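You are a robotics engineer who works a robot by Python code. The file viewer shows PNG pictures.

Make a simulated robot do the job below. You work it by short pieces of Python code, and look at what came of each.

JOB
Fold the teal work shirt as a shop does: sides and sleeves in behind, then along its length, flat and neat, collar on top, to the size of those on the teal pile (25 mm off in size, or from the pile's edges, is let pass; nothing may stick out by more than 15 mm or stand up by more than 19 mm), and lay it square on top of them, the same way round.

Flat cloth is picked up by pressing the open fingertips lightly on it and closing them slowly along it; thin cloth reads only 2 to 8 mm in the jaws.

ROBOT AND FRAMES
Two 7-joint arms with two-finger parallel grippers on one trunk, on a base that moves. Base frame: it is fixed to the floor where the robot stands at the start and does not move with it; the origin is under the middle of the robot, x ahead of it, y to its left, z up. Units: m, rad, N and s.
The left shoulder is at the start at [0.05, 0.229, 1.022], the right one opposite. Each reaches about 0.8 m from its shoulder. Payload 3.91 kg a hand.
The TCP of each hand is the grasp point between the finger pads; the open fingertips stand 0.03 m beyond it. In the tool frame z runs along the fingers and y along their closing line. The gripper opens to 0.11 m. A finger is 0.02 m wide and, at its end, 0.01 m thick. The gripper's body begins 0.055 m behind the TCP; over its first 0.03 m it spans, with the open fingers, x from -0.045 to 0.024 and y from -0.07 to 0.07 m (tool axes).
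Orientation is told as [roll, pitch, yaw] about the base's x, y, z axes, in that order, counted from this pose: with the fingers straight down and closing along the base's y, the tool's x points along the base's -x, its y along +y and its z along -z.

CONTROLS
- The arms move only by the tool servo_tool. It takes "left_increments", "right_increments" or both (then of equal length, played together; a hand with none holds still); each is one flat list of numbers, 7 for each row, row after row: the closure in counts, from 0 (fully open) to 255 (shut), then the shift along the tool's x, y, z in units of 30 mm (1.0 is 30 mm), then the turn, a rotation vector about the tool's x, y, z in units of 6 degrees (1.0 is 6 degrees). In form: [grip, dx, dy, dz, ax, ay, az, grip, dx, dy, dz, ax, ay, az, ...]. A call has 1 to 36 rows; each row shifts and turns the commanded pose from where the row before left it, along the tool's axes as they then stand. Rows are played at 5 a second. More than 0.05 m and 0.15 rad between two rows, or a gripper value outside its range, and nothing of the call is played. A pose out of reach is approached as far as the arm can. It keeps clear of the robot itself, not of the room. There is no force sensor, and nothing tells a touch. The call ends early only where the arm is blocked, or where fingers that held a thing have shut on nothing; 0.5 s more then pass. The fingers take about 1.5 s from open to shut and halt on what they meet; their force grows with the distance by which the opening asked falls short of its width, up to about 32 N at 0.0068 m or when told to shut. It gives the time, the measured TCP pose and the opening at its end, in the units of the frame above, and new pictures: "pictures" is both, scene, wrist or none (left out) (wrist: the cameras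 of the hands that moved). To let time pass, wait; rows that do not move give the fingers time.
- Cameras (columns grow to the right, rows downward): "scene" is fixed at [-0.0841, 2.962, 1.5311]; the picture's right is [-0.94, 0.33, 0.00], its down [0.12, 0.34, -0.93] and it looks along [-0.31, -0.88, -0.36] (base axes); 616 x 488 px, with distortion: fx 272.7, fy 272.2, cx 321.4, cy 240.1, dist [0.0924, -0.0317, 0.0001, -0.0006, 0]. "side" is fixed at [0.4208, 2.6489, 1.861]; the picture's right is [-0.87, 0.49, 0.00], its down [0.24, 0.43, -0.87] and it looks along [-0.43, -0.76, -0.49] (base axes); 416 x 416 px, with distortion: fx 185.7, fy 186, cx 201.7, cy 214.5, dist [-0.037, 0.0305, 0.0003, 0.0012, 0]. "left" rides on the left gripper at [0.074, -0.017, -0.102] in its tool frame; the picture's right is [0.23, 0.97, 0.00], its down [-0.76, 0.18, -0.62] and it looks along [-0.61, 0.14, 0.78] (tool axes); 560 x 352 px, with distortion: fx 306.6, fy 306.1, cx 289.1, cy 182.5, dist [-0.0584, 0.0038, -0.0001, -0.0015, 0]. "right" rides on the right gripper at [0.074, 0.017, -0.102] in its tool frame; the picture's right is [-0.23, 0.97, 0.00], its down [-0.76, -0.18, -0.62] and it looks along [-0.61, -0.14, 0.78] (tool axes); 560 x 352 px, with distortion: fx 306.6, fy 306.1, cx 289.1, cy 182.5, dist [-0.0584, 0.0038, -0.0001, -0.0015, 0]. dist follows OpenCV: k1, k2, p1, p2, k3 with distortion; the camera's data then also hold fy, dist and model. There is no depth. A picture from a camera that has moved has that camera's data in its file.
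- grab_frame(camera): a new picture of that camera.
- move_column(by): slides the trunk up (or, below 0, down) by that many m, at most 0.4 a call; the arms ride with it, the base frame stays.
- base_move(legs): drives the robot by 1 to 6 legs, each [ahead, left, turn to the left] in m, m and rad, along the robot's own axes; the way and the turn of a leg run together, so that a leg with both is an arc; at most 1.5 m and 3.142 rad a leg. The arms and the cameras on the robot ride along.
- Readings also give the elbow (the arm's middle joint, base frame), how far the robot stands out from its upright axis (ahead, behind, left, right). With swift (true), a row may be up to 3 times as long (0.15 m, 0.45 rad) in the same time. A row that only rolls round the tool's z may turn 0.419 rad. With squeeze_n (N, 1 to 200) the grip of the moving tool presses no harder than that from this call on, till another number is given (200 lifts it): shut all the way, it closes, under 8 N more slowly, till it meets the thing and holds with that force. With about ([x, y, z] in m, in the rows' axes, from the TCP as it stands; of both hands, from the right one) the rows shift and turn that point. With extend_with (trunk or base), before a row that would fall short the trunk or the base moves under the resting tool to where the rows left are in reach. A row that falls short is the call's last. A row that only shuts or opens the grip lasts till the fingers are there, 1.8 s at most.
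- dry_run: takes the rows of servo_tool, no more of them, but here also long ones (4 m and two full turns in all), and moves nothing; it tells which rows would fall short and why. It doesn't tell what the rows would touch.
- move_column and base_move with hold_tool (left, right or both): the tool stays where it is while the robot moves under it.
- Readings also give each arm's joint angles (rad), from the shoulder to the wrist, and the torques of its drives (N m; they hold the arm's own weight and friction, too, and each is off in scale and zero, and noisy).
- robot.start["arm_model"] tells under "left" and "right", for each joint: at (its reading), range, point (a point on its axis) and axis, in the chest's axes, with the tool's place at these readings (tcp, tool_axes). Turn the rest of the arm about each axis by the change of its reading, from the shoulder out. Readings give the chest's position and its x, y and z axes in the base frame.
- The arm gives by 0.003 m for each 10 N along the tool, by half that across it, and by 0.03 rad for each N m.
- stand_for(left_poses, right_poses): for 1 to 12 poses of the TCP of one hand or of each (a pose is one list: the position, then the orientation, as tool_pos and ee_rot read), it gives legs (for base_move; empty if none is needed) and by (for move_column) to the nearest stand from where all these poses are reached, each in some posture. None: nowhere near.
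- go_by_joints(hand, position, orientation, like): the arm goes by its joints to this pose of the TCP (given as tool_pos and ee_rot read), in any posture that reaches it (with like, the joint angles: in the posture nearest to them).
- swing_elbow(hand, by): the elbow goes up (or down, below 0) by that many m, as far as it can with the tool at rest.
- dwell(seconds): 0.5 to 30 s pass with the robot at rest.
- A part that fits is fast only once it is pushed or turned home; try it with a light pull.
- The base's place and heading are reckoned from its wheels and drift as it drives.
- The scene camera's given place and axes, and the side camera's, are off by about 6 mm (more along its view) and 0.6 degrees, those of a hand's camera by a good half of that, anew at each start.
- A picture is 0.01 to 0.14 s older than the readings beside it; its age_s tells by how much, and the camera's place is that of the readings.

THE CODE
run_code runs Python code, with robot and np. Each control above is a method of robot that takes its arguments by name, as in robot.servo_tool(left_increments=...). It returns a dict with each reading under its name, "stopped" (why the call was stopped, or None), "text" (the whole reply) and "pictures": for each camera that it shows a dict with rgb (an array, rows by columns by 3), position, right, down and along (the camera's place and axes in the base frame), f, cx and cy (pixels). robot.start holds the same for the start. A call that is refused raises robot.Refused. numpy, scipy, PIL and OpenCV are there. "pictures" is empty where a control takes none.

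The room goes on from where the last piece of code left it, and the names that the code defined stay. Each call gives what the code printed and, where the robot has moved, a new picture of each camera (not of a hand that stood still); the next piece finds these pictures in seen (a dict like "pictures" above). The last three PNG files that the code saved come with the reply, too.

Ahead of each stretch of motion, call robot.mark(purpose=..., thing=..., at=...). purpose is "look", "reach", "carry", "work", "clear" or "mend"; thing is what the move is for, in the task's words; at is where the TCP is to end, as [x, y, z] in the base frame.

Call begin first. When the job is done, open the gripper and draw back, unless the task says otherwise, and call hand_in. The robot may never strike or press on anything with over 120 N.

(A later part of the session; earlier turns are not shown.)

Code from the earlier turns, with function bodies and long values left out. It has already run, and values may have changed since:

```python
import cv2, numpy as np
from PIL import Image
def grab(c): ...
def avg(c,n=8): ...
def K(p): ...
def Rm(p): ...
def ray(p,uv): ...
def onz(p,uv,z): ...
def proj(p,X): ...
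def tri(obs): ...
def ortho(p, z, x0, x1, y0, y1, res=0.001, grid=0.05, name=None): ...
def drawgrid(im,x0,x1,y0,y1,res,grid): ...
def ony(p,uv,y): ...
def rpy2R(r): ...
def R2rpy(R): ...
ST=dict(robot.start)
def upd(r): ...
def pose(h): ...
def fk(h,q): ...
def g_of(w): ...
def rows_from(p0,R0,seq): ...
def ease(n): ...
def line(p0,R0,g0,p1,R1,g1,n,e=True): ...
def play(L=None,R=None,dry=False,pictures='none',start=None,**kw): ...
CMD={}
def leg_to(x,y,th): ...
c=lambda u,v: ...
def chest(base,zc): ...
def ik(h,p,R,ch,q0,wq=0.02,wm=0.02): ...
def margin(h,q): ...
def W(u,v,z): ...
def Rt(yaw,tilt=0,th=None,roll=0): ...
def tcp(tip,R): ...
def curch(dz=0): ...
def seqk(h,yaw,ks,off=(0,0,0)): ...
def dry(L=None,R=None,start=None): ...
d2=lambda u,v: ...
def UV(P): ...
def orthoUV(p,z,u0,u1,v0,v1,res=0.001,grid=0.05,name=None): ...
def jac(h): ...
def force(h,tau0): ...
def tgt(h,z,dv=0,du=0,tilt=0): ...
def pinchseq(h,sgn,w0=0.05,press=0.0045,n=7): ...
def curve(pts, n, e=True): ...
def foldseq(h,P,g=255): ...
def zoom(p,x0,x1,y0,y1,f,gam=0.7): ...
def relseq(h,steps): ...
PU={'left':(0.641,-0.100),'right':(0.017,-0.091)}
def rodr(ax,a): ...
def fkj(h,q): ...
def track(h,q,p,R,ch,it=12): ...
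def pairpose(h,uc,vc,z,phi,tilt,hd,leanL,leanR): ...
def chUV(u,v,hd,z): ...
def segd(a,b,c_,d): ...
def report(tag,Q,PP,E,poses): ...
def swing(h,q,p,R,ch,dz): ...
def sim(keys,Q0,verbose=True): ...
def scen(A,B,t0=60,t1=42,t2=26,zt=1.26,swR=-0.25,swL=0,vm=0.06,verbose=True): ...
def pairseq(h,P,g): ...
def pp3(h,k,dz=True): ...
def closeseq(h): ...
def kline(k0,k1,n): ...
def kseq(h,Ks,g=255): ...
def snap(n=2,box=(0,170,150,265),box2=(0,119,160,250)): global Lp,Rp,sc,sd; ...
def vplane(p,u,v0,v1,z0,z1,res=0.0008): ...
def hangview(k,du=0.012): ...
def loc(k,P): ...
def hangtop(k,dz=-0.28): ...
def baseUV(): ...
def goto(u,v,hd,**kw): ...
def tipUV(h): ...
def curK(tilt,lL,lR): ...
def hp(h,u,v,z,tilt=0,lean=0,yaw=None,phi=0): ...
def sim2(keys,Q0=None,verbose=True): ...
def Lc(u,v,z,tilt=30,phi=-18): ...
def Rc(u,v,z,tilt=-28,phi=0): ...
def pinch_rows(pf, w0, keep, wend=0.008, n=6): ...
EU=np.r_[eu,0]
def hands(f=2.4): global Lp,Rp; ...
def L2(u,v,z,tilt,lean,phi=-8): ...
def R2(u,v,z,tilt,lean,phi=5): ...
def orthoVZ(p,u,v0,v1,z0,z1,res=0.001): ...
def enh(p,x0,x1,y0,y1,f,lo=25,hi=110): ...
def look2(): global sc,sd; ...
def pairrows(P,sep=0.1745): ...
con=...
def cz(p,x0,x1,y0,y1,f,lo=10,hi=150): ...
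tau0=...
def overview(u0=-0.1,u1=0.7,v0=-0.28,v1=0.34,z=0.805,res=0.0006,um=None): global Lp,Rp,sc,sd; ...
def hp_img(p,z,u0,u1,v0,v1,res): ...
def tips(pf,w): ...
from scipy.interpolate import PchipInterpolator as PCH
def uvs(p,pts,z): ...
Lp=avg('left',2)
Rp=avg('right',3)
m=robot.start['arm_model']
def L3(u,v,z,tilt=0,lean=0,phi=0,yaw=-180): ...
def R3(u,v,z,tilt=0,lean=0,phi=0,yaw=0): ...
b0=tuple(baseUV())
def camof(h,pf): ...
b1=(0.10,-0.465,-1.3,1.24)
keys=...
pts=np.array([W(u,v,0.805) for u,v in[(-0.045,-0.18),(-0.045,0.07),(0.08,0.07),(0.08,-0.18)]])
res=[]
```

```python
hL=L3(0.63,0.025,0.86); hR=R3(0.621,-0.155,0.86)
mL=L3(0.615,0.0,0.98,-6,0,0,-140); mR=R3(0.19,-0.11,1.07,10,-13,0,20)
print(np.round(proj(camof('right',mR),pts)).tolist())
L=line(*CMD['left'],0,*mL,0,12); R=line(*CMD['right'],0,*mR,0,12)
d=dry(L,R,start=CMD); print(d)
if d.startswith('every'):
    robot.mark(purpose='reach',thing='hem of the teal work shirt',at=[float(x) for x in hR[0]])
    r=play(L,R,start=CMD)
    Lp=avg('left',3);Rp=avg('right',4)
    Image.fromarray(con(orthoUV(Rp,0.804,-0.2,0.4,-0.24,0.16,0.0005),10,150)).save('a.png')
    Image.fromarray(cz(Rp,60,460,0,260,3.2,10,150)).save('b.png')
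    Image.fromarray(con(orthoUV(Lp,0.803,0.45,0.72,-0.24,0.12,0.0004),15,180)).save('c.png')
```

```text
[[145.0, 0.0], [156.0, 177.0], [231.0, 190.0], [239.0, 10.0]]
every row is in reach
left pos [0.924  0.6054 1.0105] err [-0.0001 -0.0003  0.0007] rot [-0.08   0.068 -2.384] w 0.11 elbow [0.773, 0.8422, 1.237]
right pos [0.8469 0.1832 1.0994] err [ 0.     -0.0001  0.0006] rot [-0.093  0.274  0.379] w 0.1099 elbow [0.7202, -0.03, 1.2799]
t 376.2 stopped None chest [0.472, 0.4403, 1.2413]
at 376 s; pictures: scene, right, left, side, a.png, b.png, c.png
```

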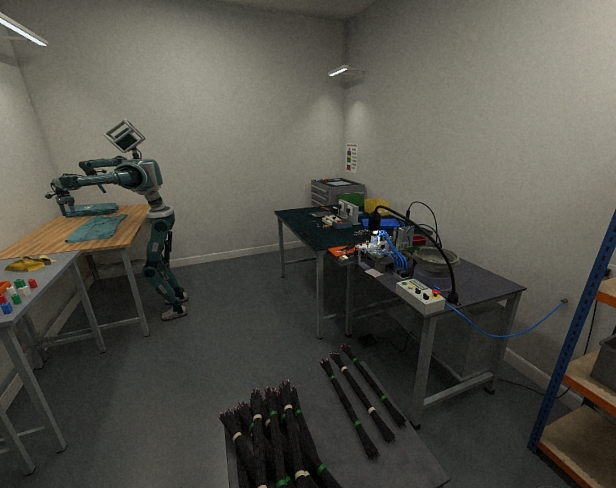

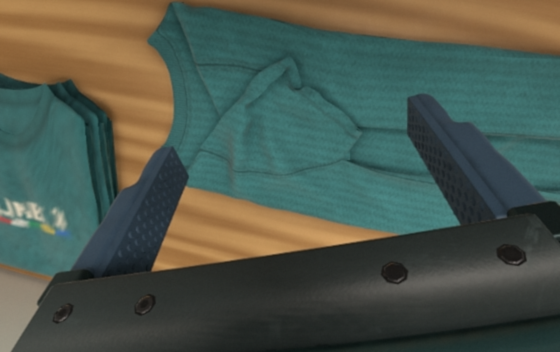

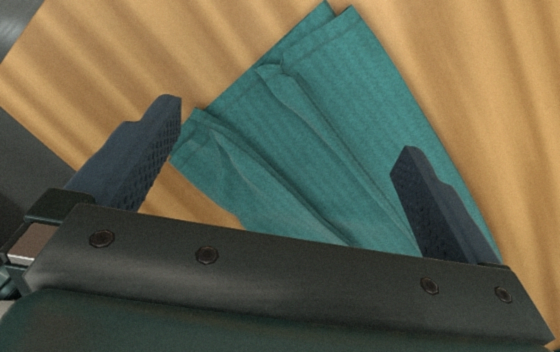

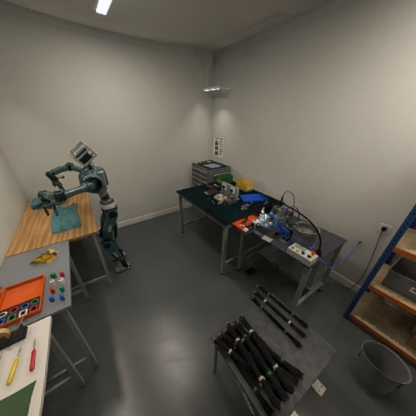

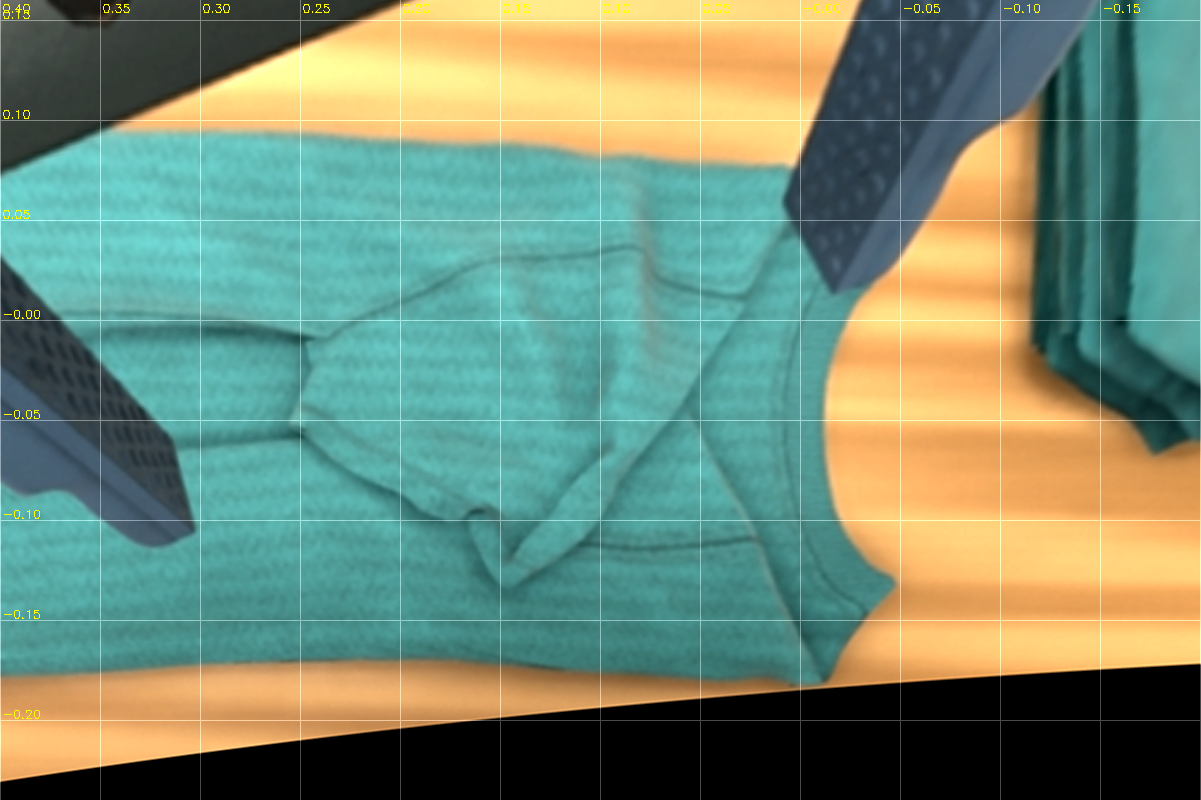

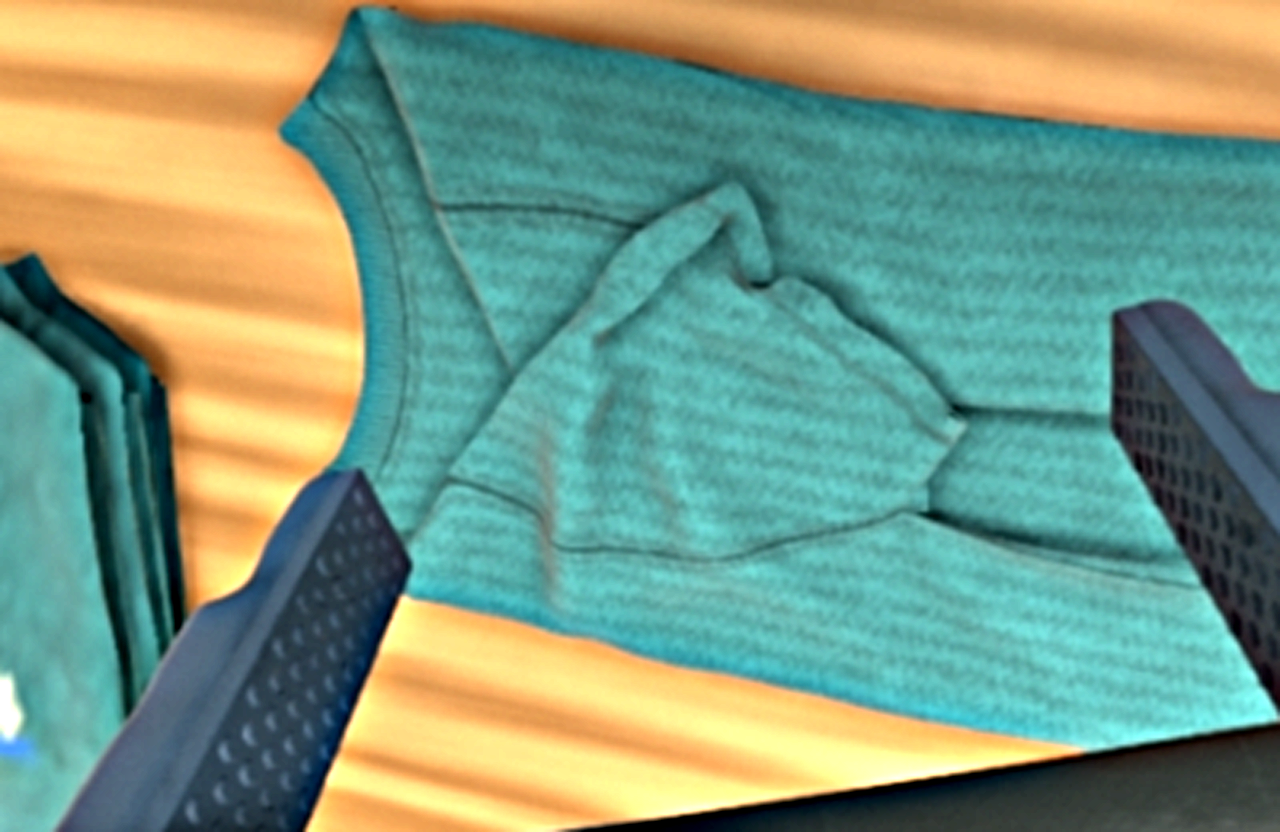

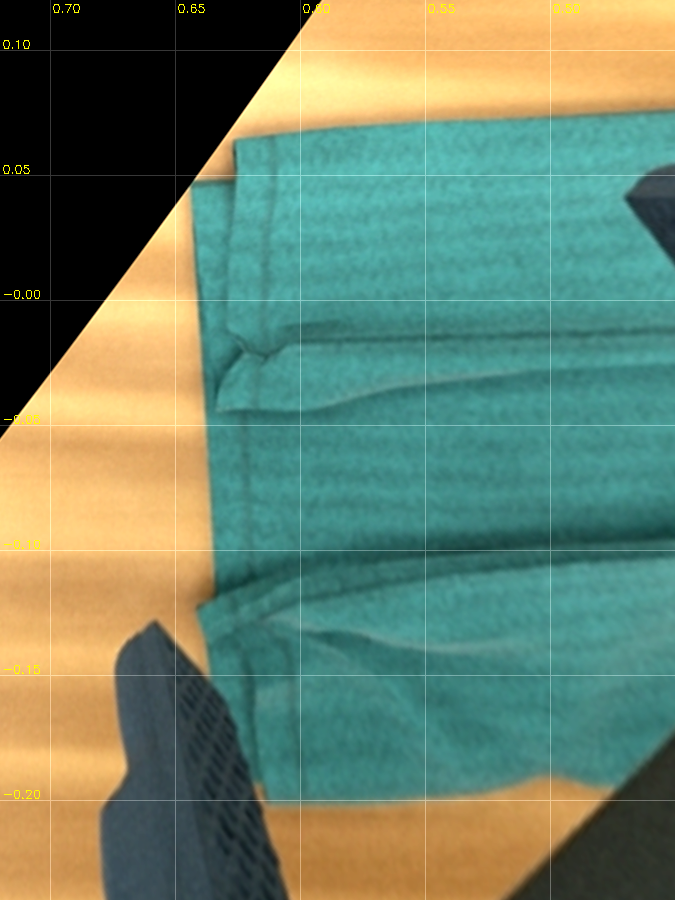

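```python
Rp_collar=Rp
g=g_of(0.052)
hL=L3(0.629,0.018,0.845,0,0,-3); hR=R3(0.621,-0.157,0.845,0,0,-3)
n=16
L=line(*CMD['left'],0,*hL,g,n)
ts=ease(n); f=PCH([0,0.55,1],np.array([(0.19,-0.11,1.07,10,-13,0,20),(0.46,-0.15,0.955,2,-5,-1,7),(0.621,-0.157,0.845,0,0,-3,0)]))
R=[(*R3(*f(t)),g*t) for t in ts]
d=dry(L,R,start=CMD); print(d)
if d.startswith('every'):
    r=play(L,R,start=CMD)
    hands(2.2)
    pl=L3(0.629,0.018,0.802,0,0,-3); pr=R3(0.621,-0.157,0.805,0,0,-3)
    def showtips(pl,pr,w,f=2.2,name='a.png'):
        ims=[]
        for p,pf in((Lp,pl),(Rp,pr)):
            im=zoom(p,0,560,0,270,f,0.8).copy()
            for T in tips(pf,w): cv2.polylines(im,[np.int32((proj(p,T)+0.5)*f)],True,(255,0,0),1)
            ims.append(im)
        Image.fromarray(np.vstack(ims)).save(name)
    showtips(pl,pr,0.052)
```

```text
every row is in reach
left pos [0.9409 0.6229 0.8752] err [-0.0001 -0.001   0.0002] rot [-0.002 -0.002 -3.133] w 0.0527 elbow [0.7651, 0.841, 1.174]
right pos [0.7667 0.6048 0.8755] err [-0.0001 -0.0003  0.0005] rot [-0.002  0.003  0.007] w 0.0511 elbow [0.8099, 0.3219, 1.1559]
t 380.1 stopped None chest [0.4723, 0.4402, 1.2389]
at 380 s; pictures: scene, right, left, side, a.png
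```

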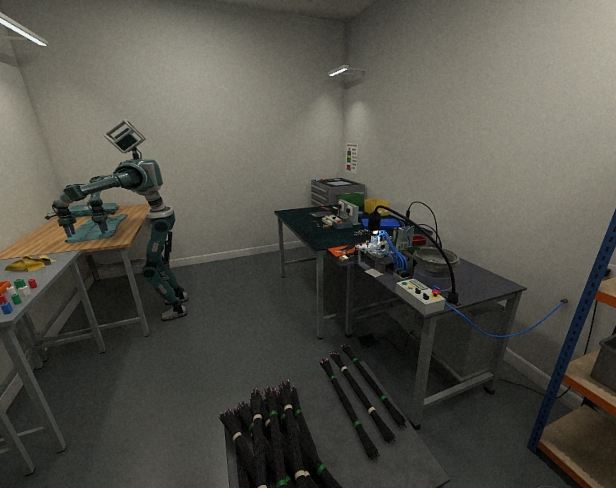

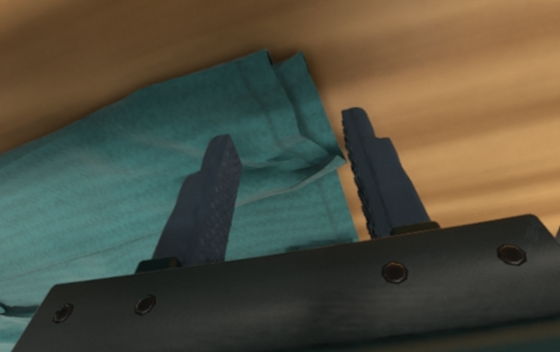

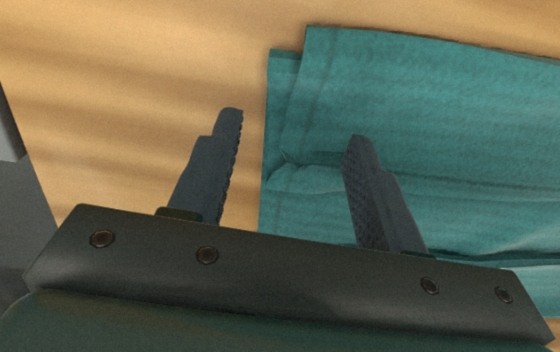

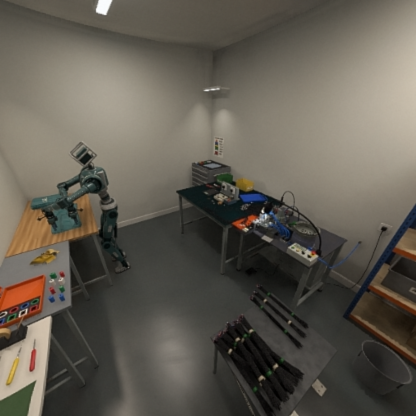

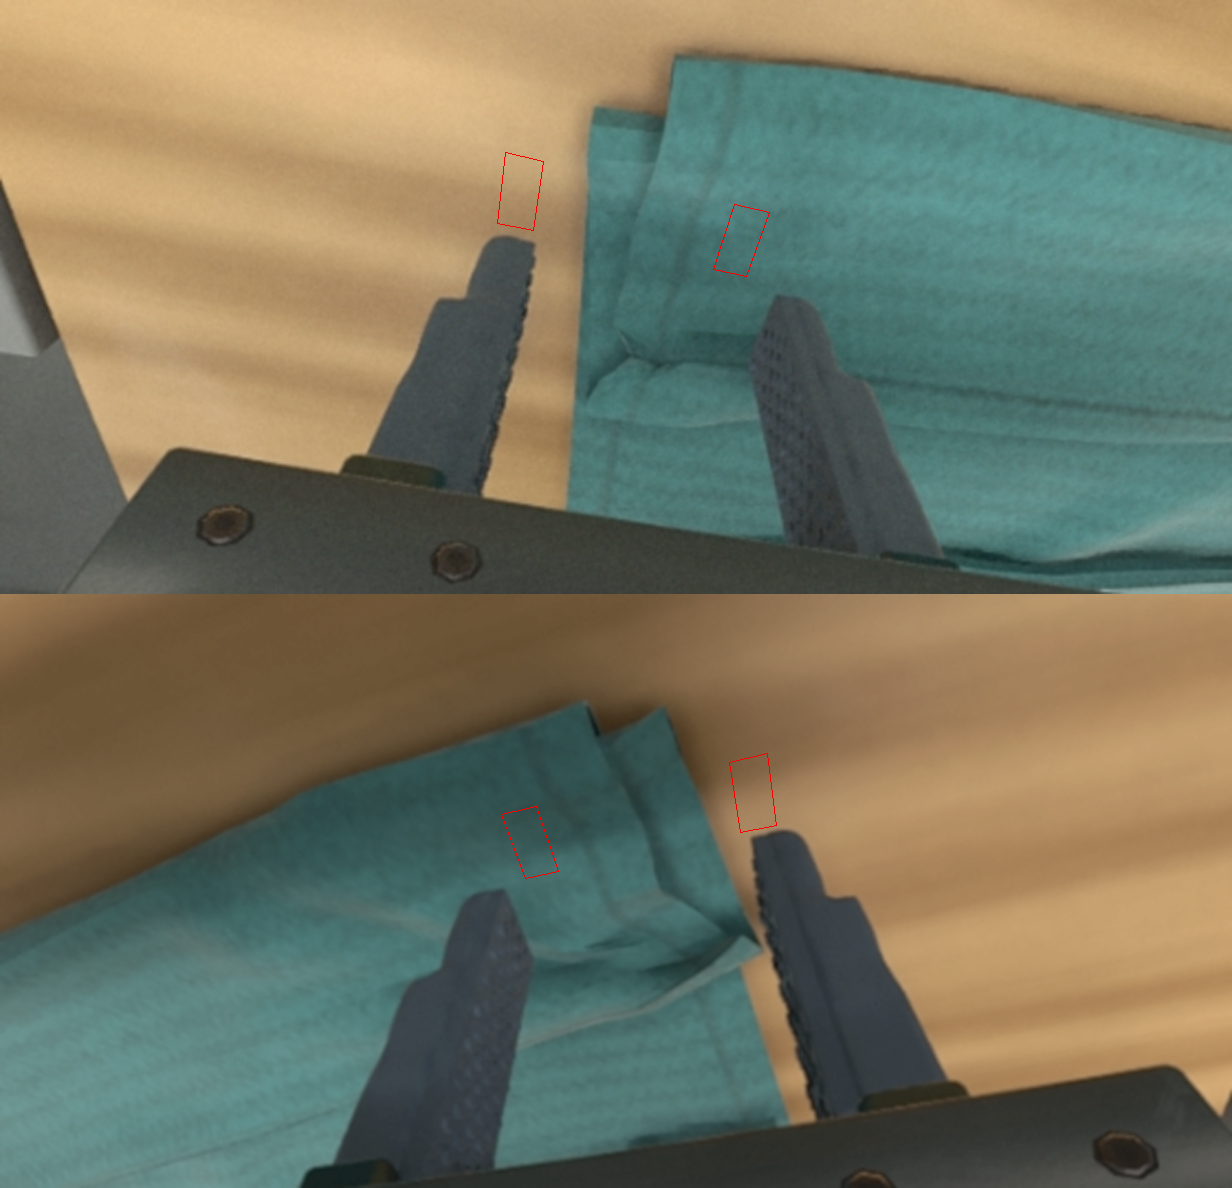

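```python
def pinpose(F,u,v,z,w,tilt,lean,phi,sgn):
    # (u,v,z): inner edge of the pinning finger; sgn: +1 if the sweeping finger is on the +u side
    p,R=F(u,v,z,tilt,lean,phi); ax=R[:,1]*np.sign(R[:,1]@EU)*sgn
    return p+ax*w/2,R
def tiltof(w,d,cap=10): return min(cap,np.degrees(np.arcsin(min(0.9,d/(w+0.006)))))
w0=0.052; t0=tiltof(w0,0.0035)
PIN={'left':[0.600,0.019,0.802],'right':[0.593,-0.156,0.8055]}; FF={'left':L3,'right':R3}
def pp(h,dz,w=w0,d=0.0035,sgn=1,phi=-3,lean=0):
    u,v,z=PIN[h]; return pinpose(FF[h],u,v,z+dz,w,sgn*tiltof(w,d),lean,phi,sgn)
L=line(*CMD['left'],g,*pp('left',0.009),g,4); R=line(*CMD['right'],g,*pp('right',0.009),g,4)
print(dry(L,R,start=CMD))
r=play(L,R,start=CMD)
for h in PU: tau0[h]=np.array(ST[h+'_joint torques'])
L=line(*CMD['left'],g,*pp('left',0),g,2); R=line(*CMD['right'],g,*pp('right',0),g,2)
r=play(L,R,start=CMD)
for h in PU: print(h,tipUV(h),np.round(force(h,tau0[h]),1))
hands(2.2)
```

```text
every row is in reach
left pos [0.9433 0.622  0.8394] err [-0.0002 -0.0008  0.    ] rot [ 0.065  0.004 -3.131] w 0.0527 elbow [0.7602, 0.839, 1.152]
right pos [0.7686 0.6043 0.8436] err [-0.0007 -0.0007  0.0007] rot [-0.059  0.002  0.012] w 0.0511 elbow [0.7991, 0.3359, 1.1388]
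t 381.4 stopped None chest [0.4723, 0.4403, 1.239]
left pos [0.9434 0.622  0.8313] err [-0.0001 -0.0008  0.0009] rot [ 0.065  0.004 -3.131] w 0.0527 elbow [0.7603, 0.8359, 1.148]
right pos [0.7687 0.6045 0.8344] err [-0.0006 -0.0005  0.0005] rot [-0.059  0.002  0.012] w 0.0511 elbow [0.796, 0.337, 1.1339]
t 382.4 stopped None chest [0.4721, 0.4402, 1.239]
left [0.625  0.0203 0.8014] [-0.1 -0.   1.9]
right [ 0.6185 -0.1553  0.8045] [ 0.  -2.6  2.9]
at 382 s; pictures: scene, right, left, side, a.png
```

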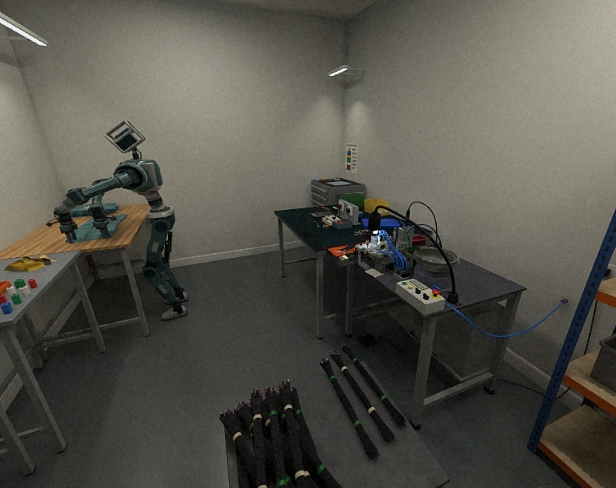

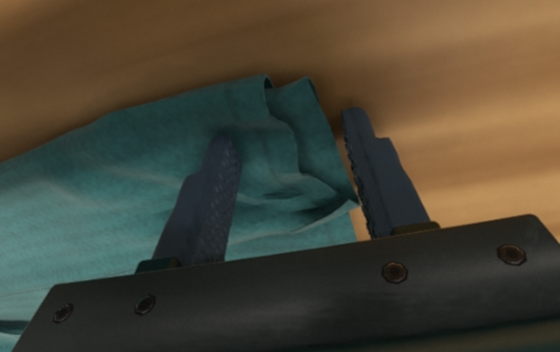

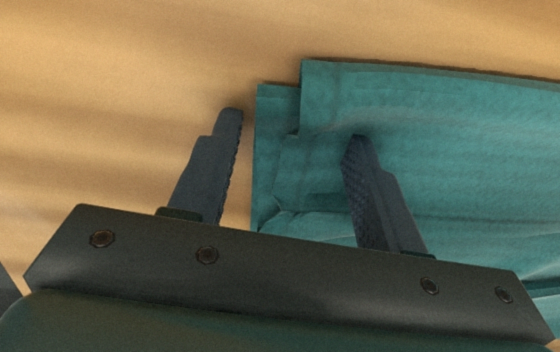

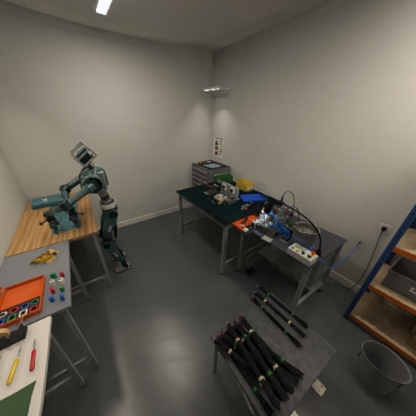

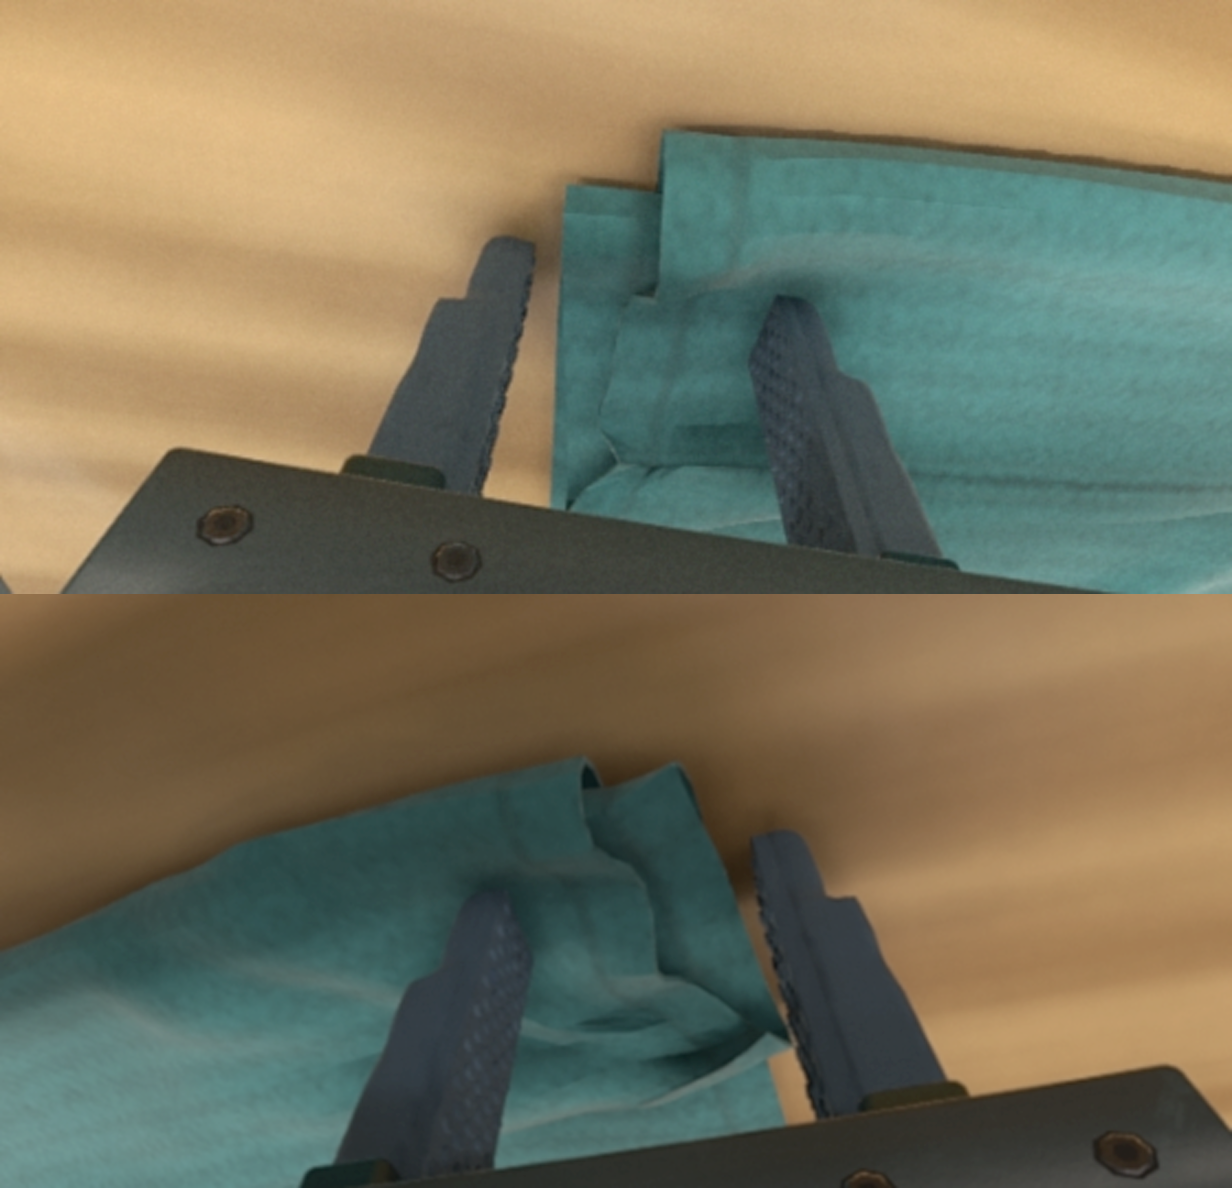

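```python
robot.mark(purpose='work',thing='pinch the hem of the teal work shirt',at=[float(x) for x in pp('left',0,0.005)[0]])
DZ={'left':-0.0008,'right':-0.0015}
S={}
for h in PU:
    s=[(*pp(h,DZ[h]),g)]
    for w in np.linspace(w0,0.010,9)[1:]: s.append((*pp(h,DZ[h],w),g_of(w)))
    s+= [(*pp(h,DZ[h],0.005),255)]*2
    S[h]=s
r=play(S['left'],S['right'],start=CMD)
for h in PU: print(h,tipUV(h),np.round(force(h,tau0[h]),1))
hands(2.2)
```

```text
left pos [0.9441 0.6018 0.8319] err [ 0.0004 -0.0009  0.0016] rot [ 0.177  0.    -3.133] w 0.0054 elbow [0.7591, 0.8361, 1.144]
right pos [0.7691 0.5841 0.8341] err [-0.0004 -0.0008  0.001 ] rot [-0.18  -0.003  0.012] w 0.0043 elbow [0.794, 0.3389, 1.1289]
t 384.8 stopped None chest [0.472, 0.4403, 1.2387]
left [0.6015 0.0194 0.8024] [1.  0.7 1.5]
right [ 0.5946 -0.1562  0.8046] [ 0.3  0.4 -0.3]
at 385 s; pictures: scene, right, left, side, a.png
```

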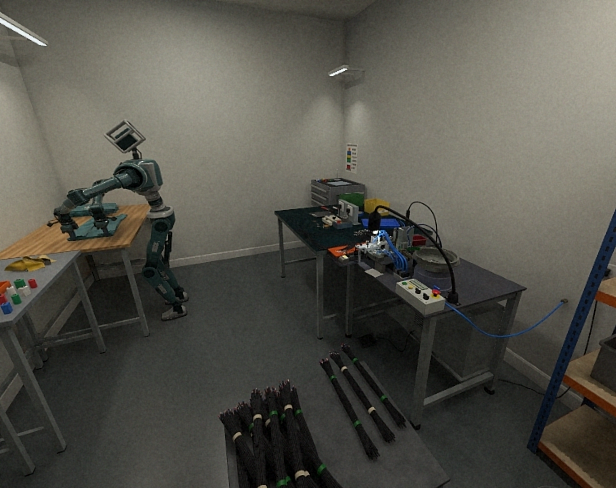

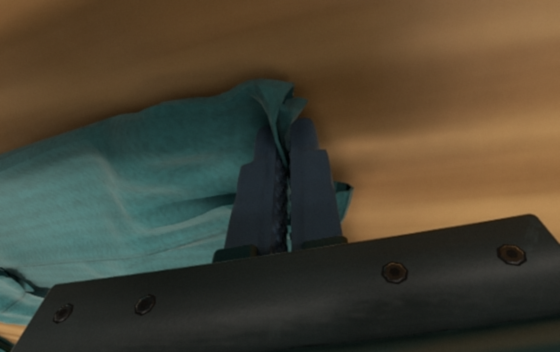

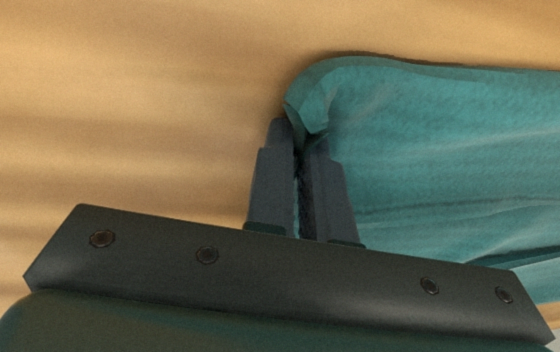

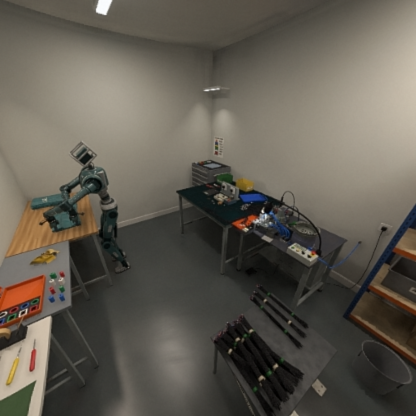

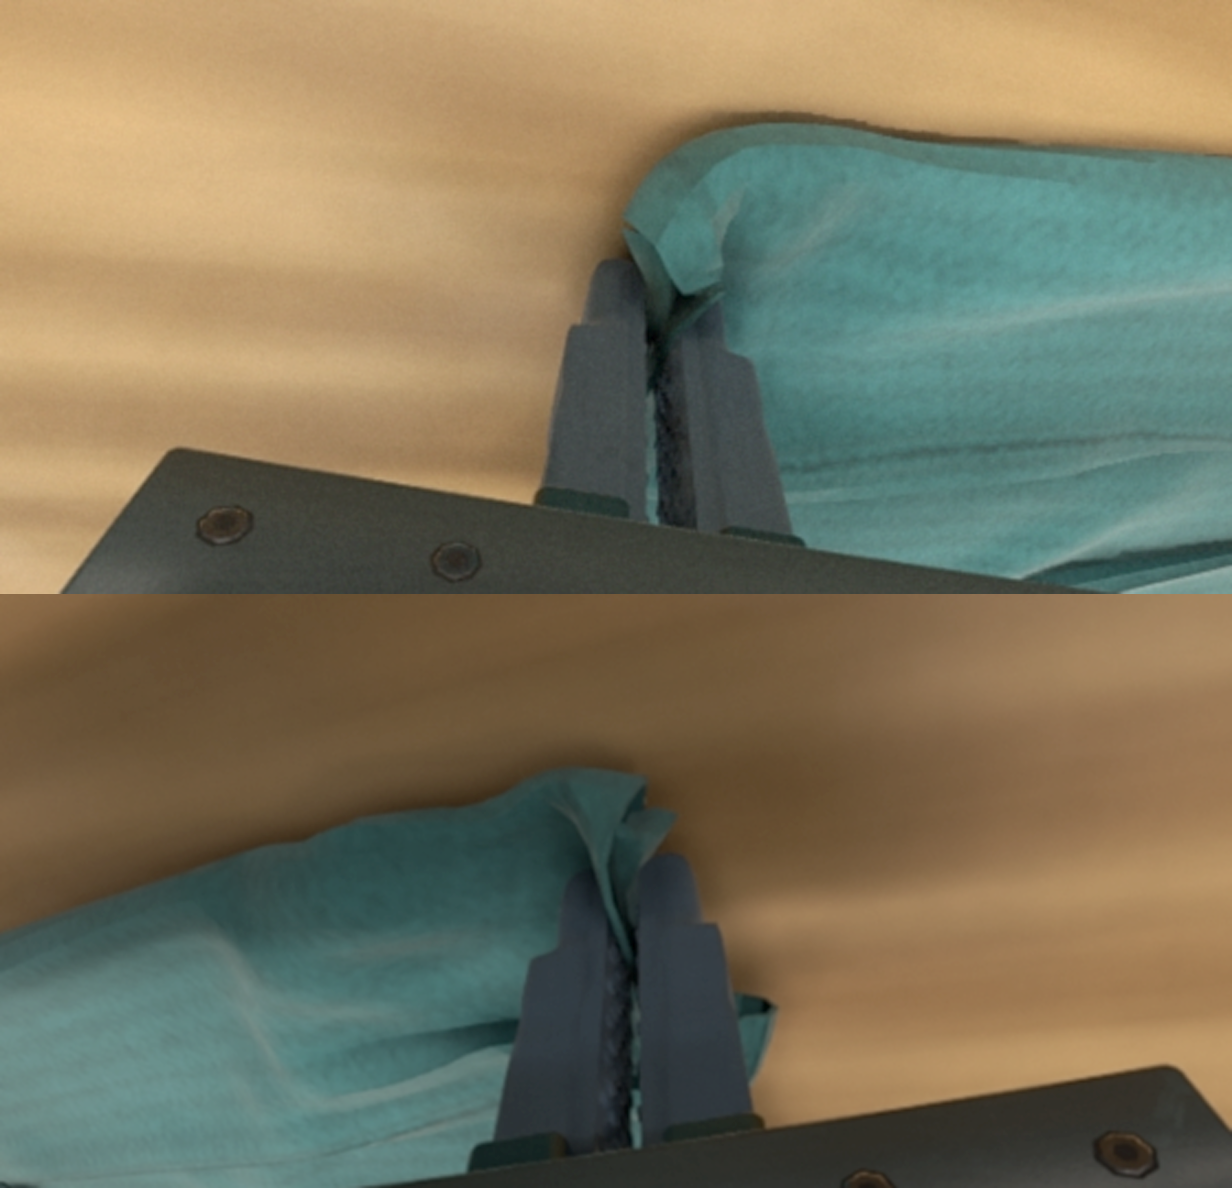

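```python
tk=[0,0.06,0.45,0.80,0.91,1.0]
KL=np.array([(0.602,0.0194,0.802,10,0,-3),(0.588,0.020,0.826,10,0,-3),(0.47,0.023,0.942,9,3,-2),(0.36,0.025,1.045,10,9,-1),(0.32,0.026,1.063,11,11,-1),(0.285,0.027,1.052,12,12,-1)])
KR=np.array([(0.595,-0.156,0.804,10,0,-3),(0.581,-0.1555,0.828,10,0,-3),(0.465,-0.152,0.943,3,0,-2),(0.356,-0.15,1.045,-7,0,-1),(0.317,-0.149,1.063,-10,0,-1),(0.282,-0.148,1.052,-12,0,-1)])
fL=PCH(tk,KL); fR=PCH(tk,KR); ts=ease(24)
L=[(*L3(*fL(t)),255) for t in ts]; R=[(*R3(*fR(t)),255) for t in ts]
d=dry(L,R,start=CMD); print(d)
if d.startswith('every'):
    robot.mark(purpose='work',thing='fold the teal work shirt along its length',at=[float(x) for x in L3(0.03,0.032,0.83)[0]])
    r=play(L,R,start=CMD)
    print(ST['left_joint angles'],ST['right_joint angles'])
    snap(box=(20,170,130,265),box2=(5,110,150,250))
```

```text
every row is in reach
left pos [0.9648 0.2869 1.0819] err [ 0.     -0.      0.0012] rot [ 0.215  0.209 -3.051] w 0.0054 elbow [0.8161, 0.605, 1.2588]
right pos [0.7965 0.2599 1.0818] err [-0.0006 -0.0012  0.0005] rot [0.21  0.    0.043] w 0.0042 elbow [0.684, -0.0568, 1.246]
t 390.2 stopped None chest [0.4723, 0.4403, 1.2385]
[1.641, -0.188, -1.58, 1.124, 1.48, -1.326, -1.78] [1.616, 1.157, -1.503, 2.361, 1.738, -1.44, 1.199]
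at 391 s; pictures: scene, right, left, side, a.png, b.png
```

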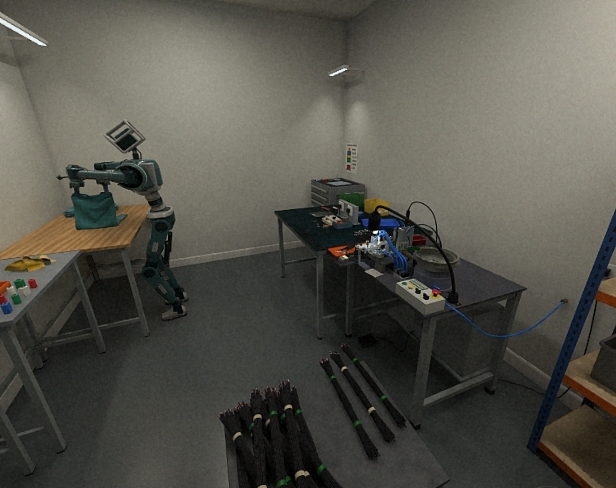

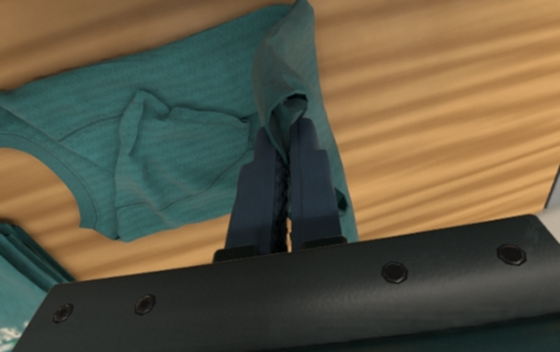

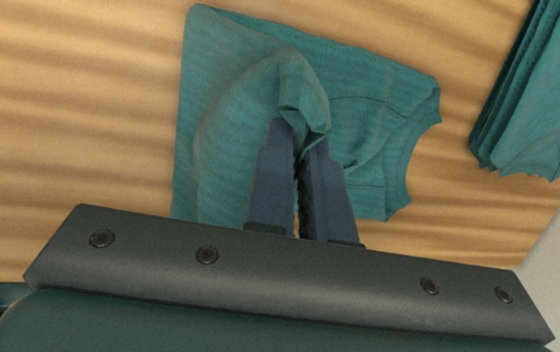

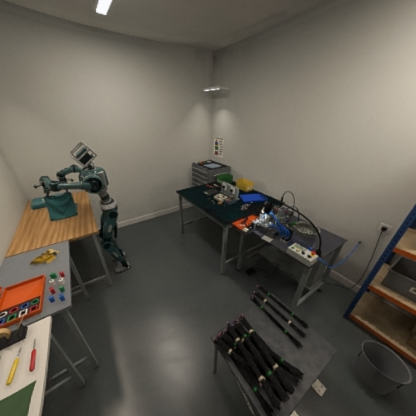

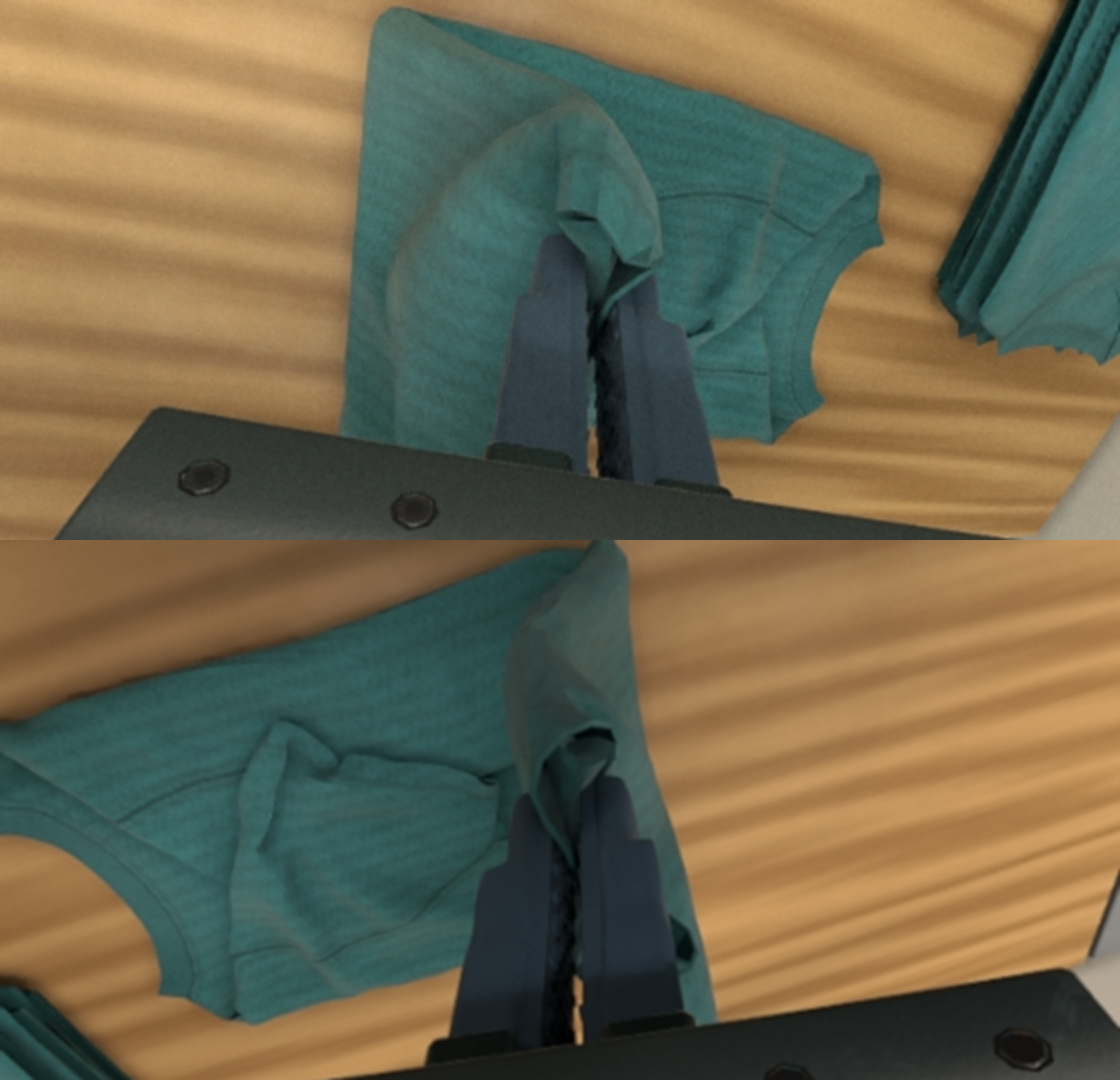

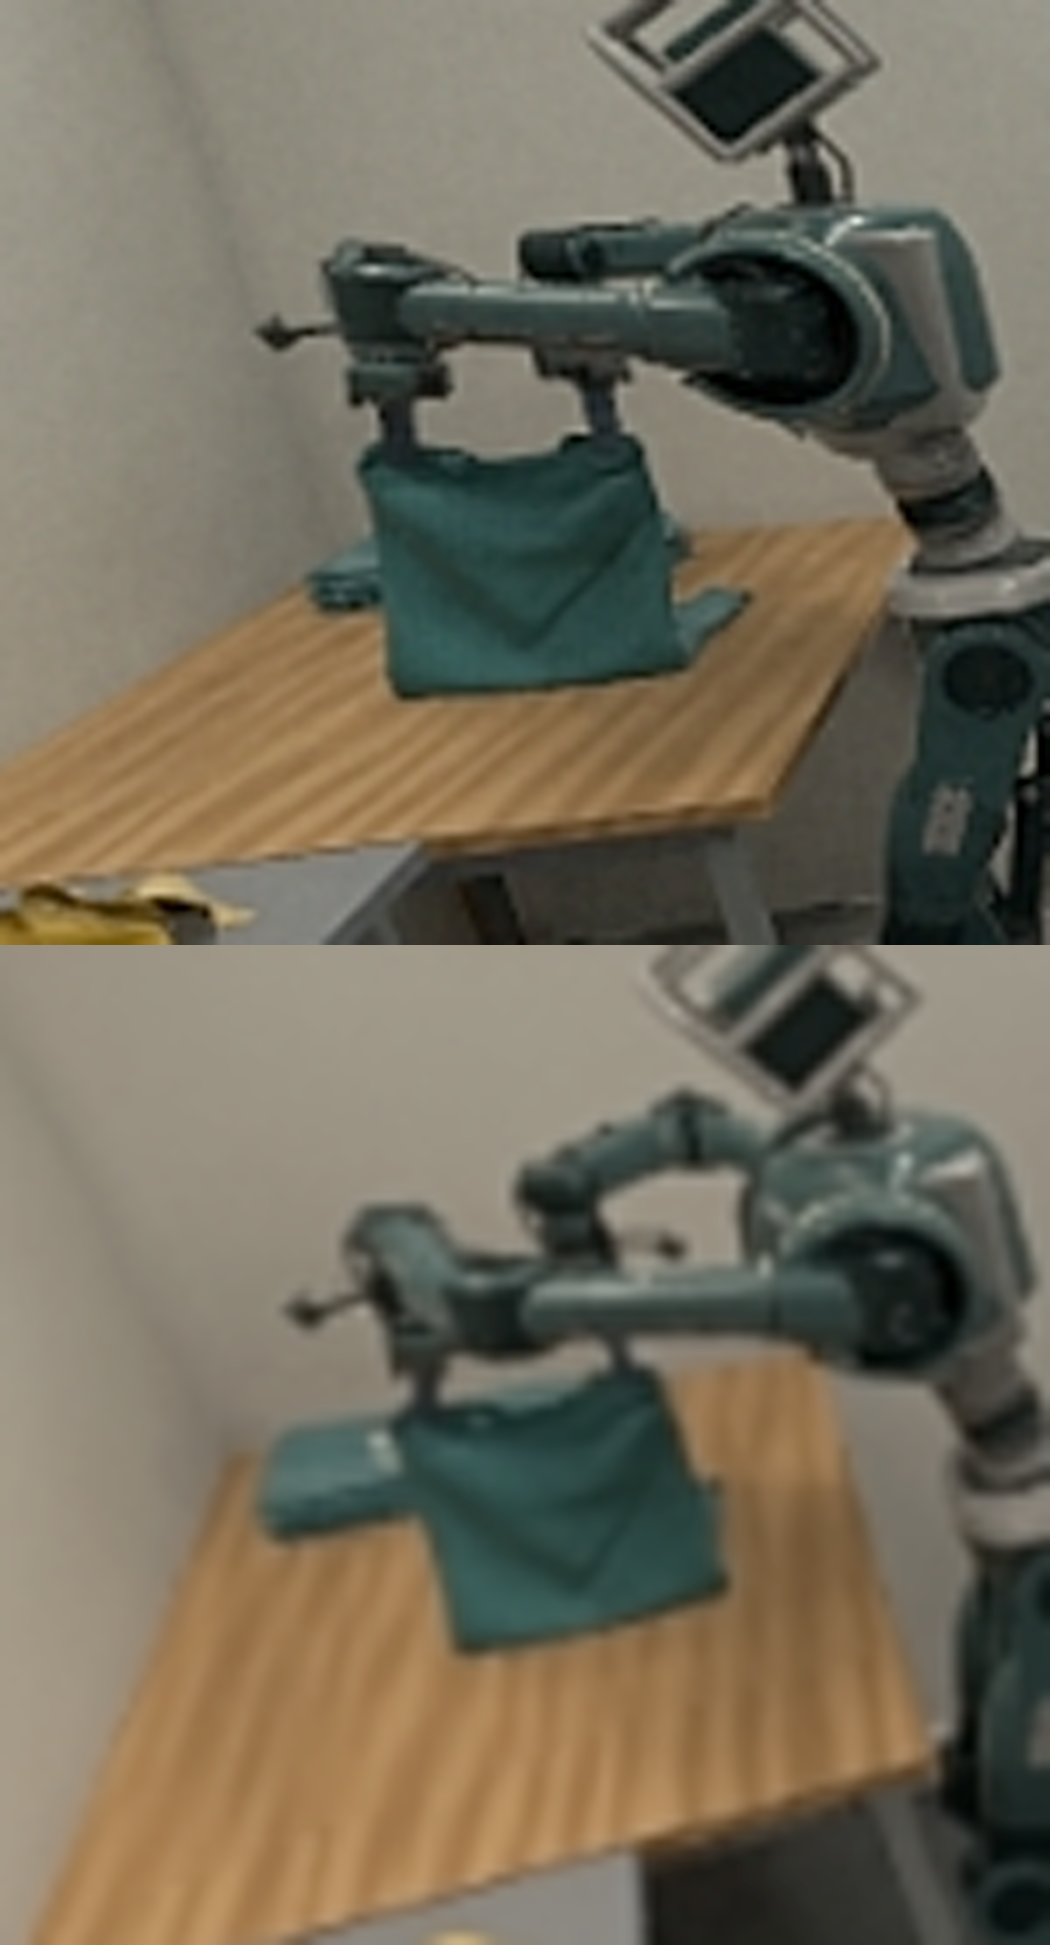

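```python
Lp=avg('left',3);Rp=avg('right',3);sc=avg('scene',10)
A=con(orthoUV(Lp,0.803,-0.2,0.42,-0.24,0.16,0.0006),15,180); B=con(orthoUV(Rp,0.803,-0.2,0.42,-0.24,0.16,0.0006),10,150)
Image.fromarray(np.vstack([A,B])).save('a.png')
Image.fromarray(cz(sc,62,130,180,236,18,10,140)).save('b.png')
Image.fromarray(np.hstack([cz(Lp,230,370,30,190,5,15,160),cz(Rp,220,360,30,190,5,10,130)])).save('c.png')
```

```text
at 391 s; pictures: a.png, b.png, c.png
```

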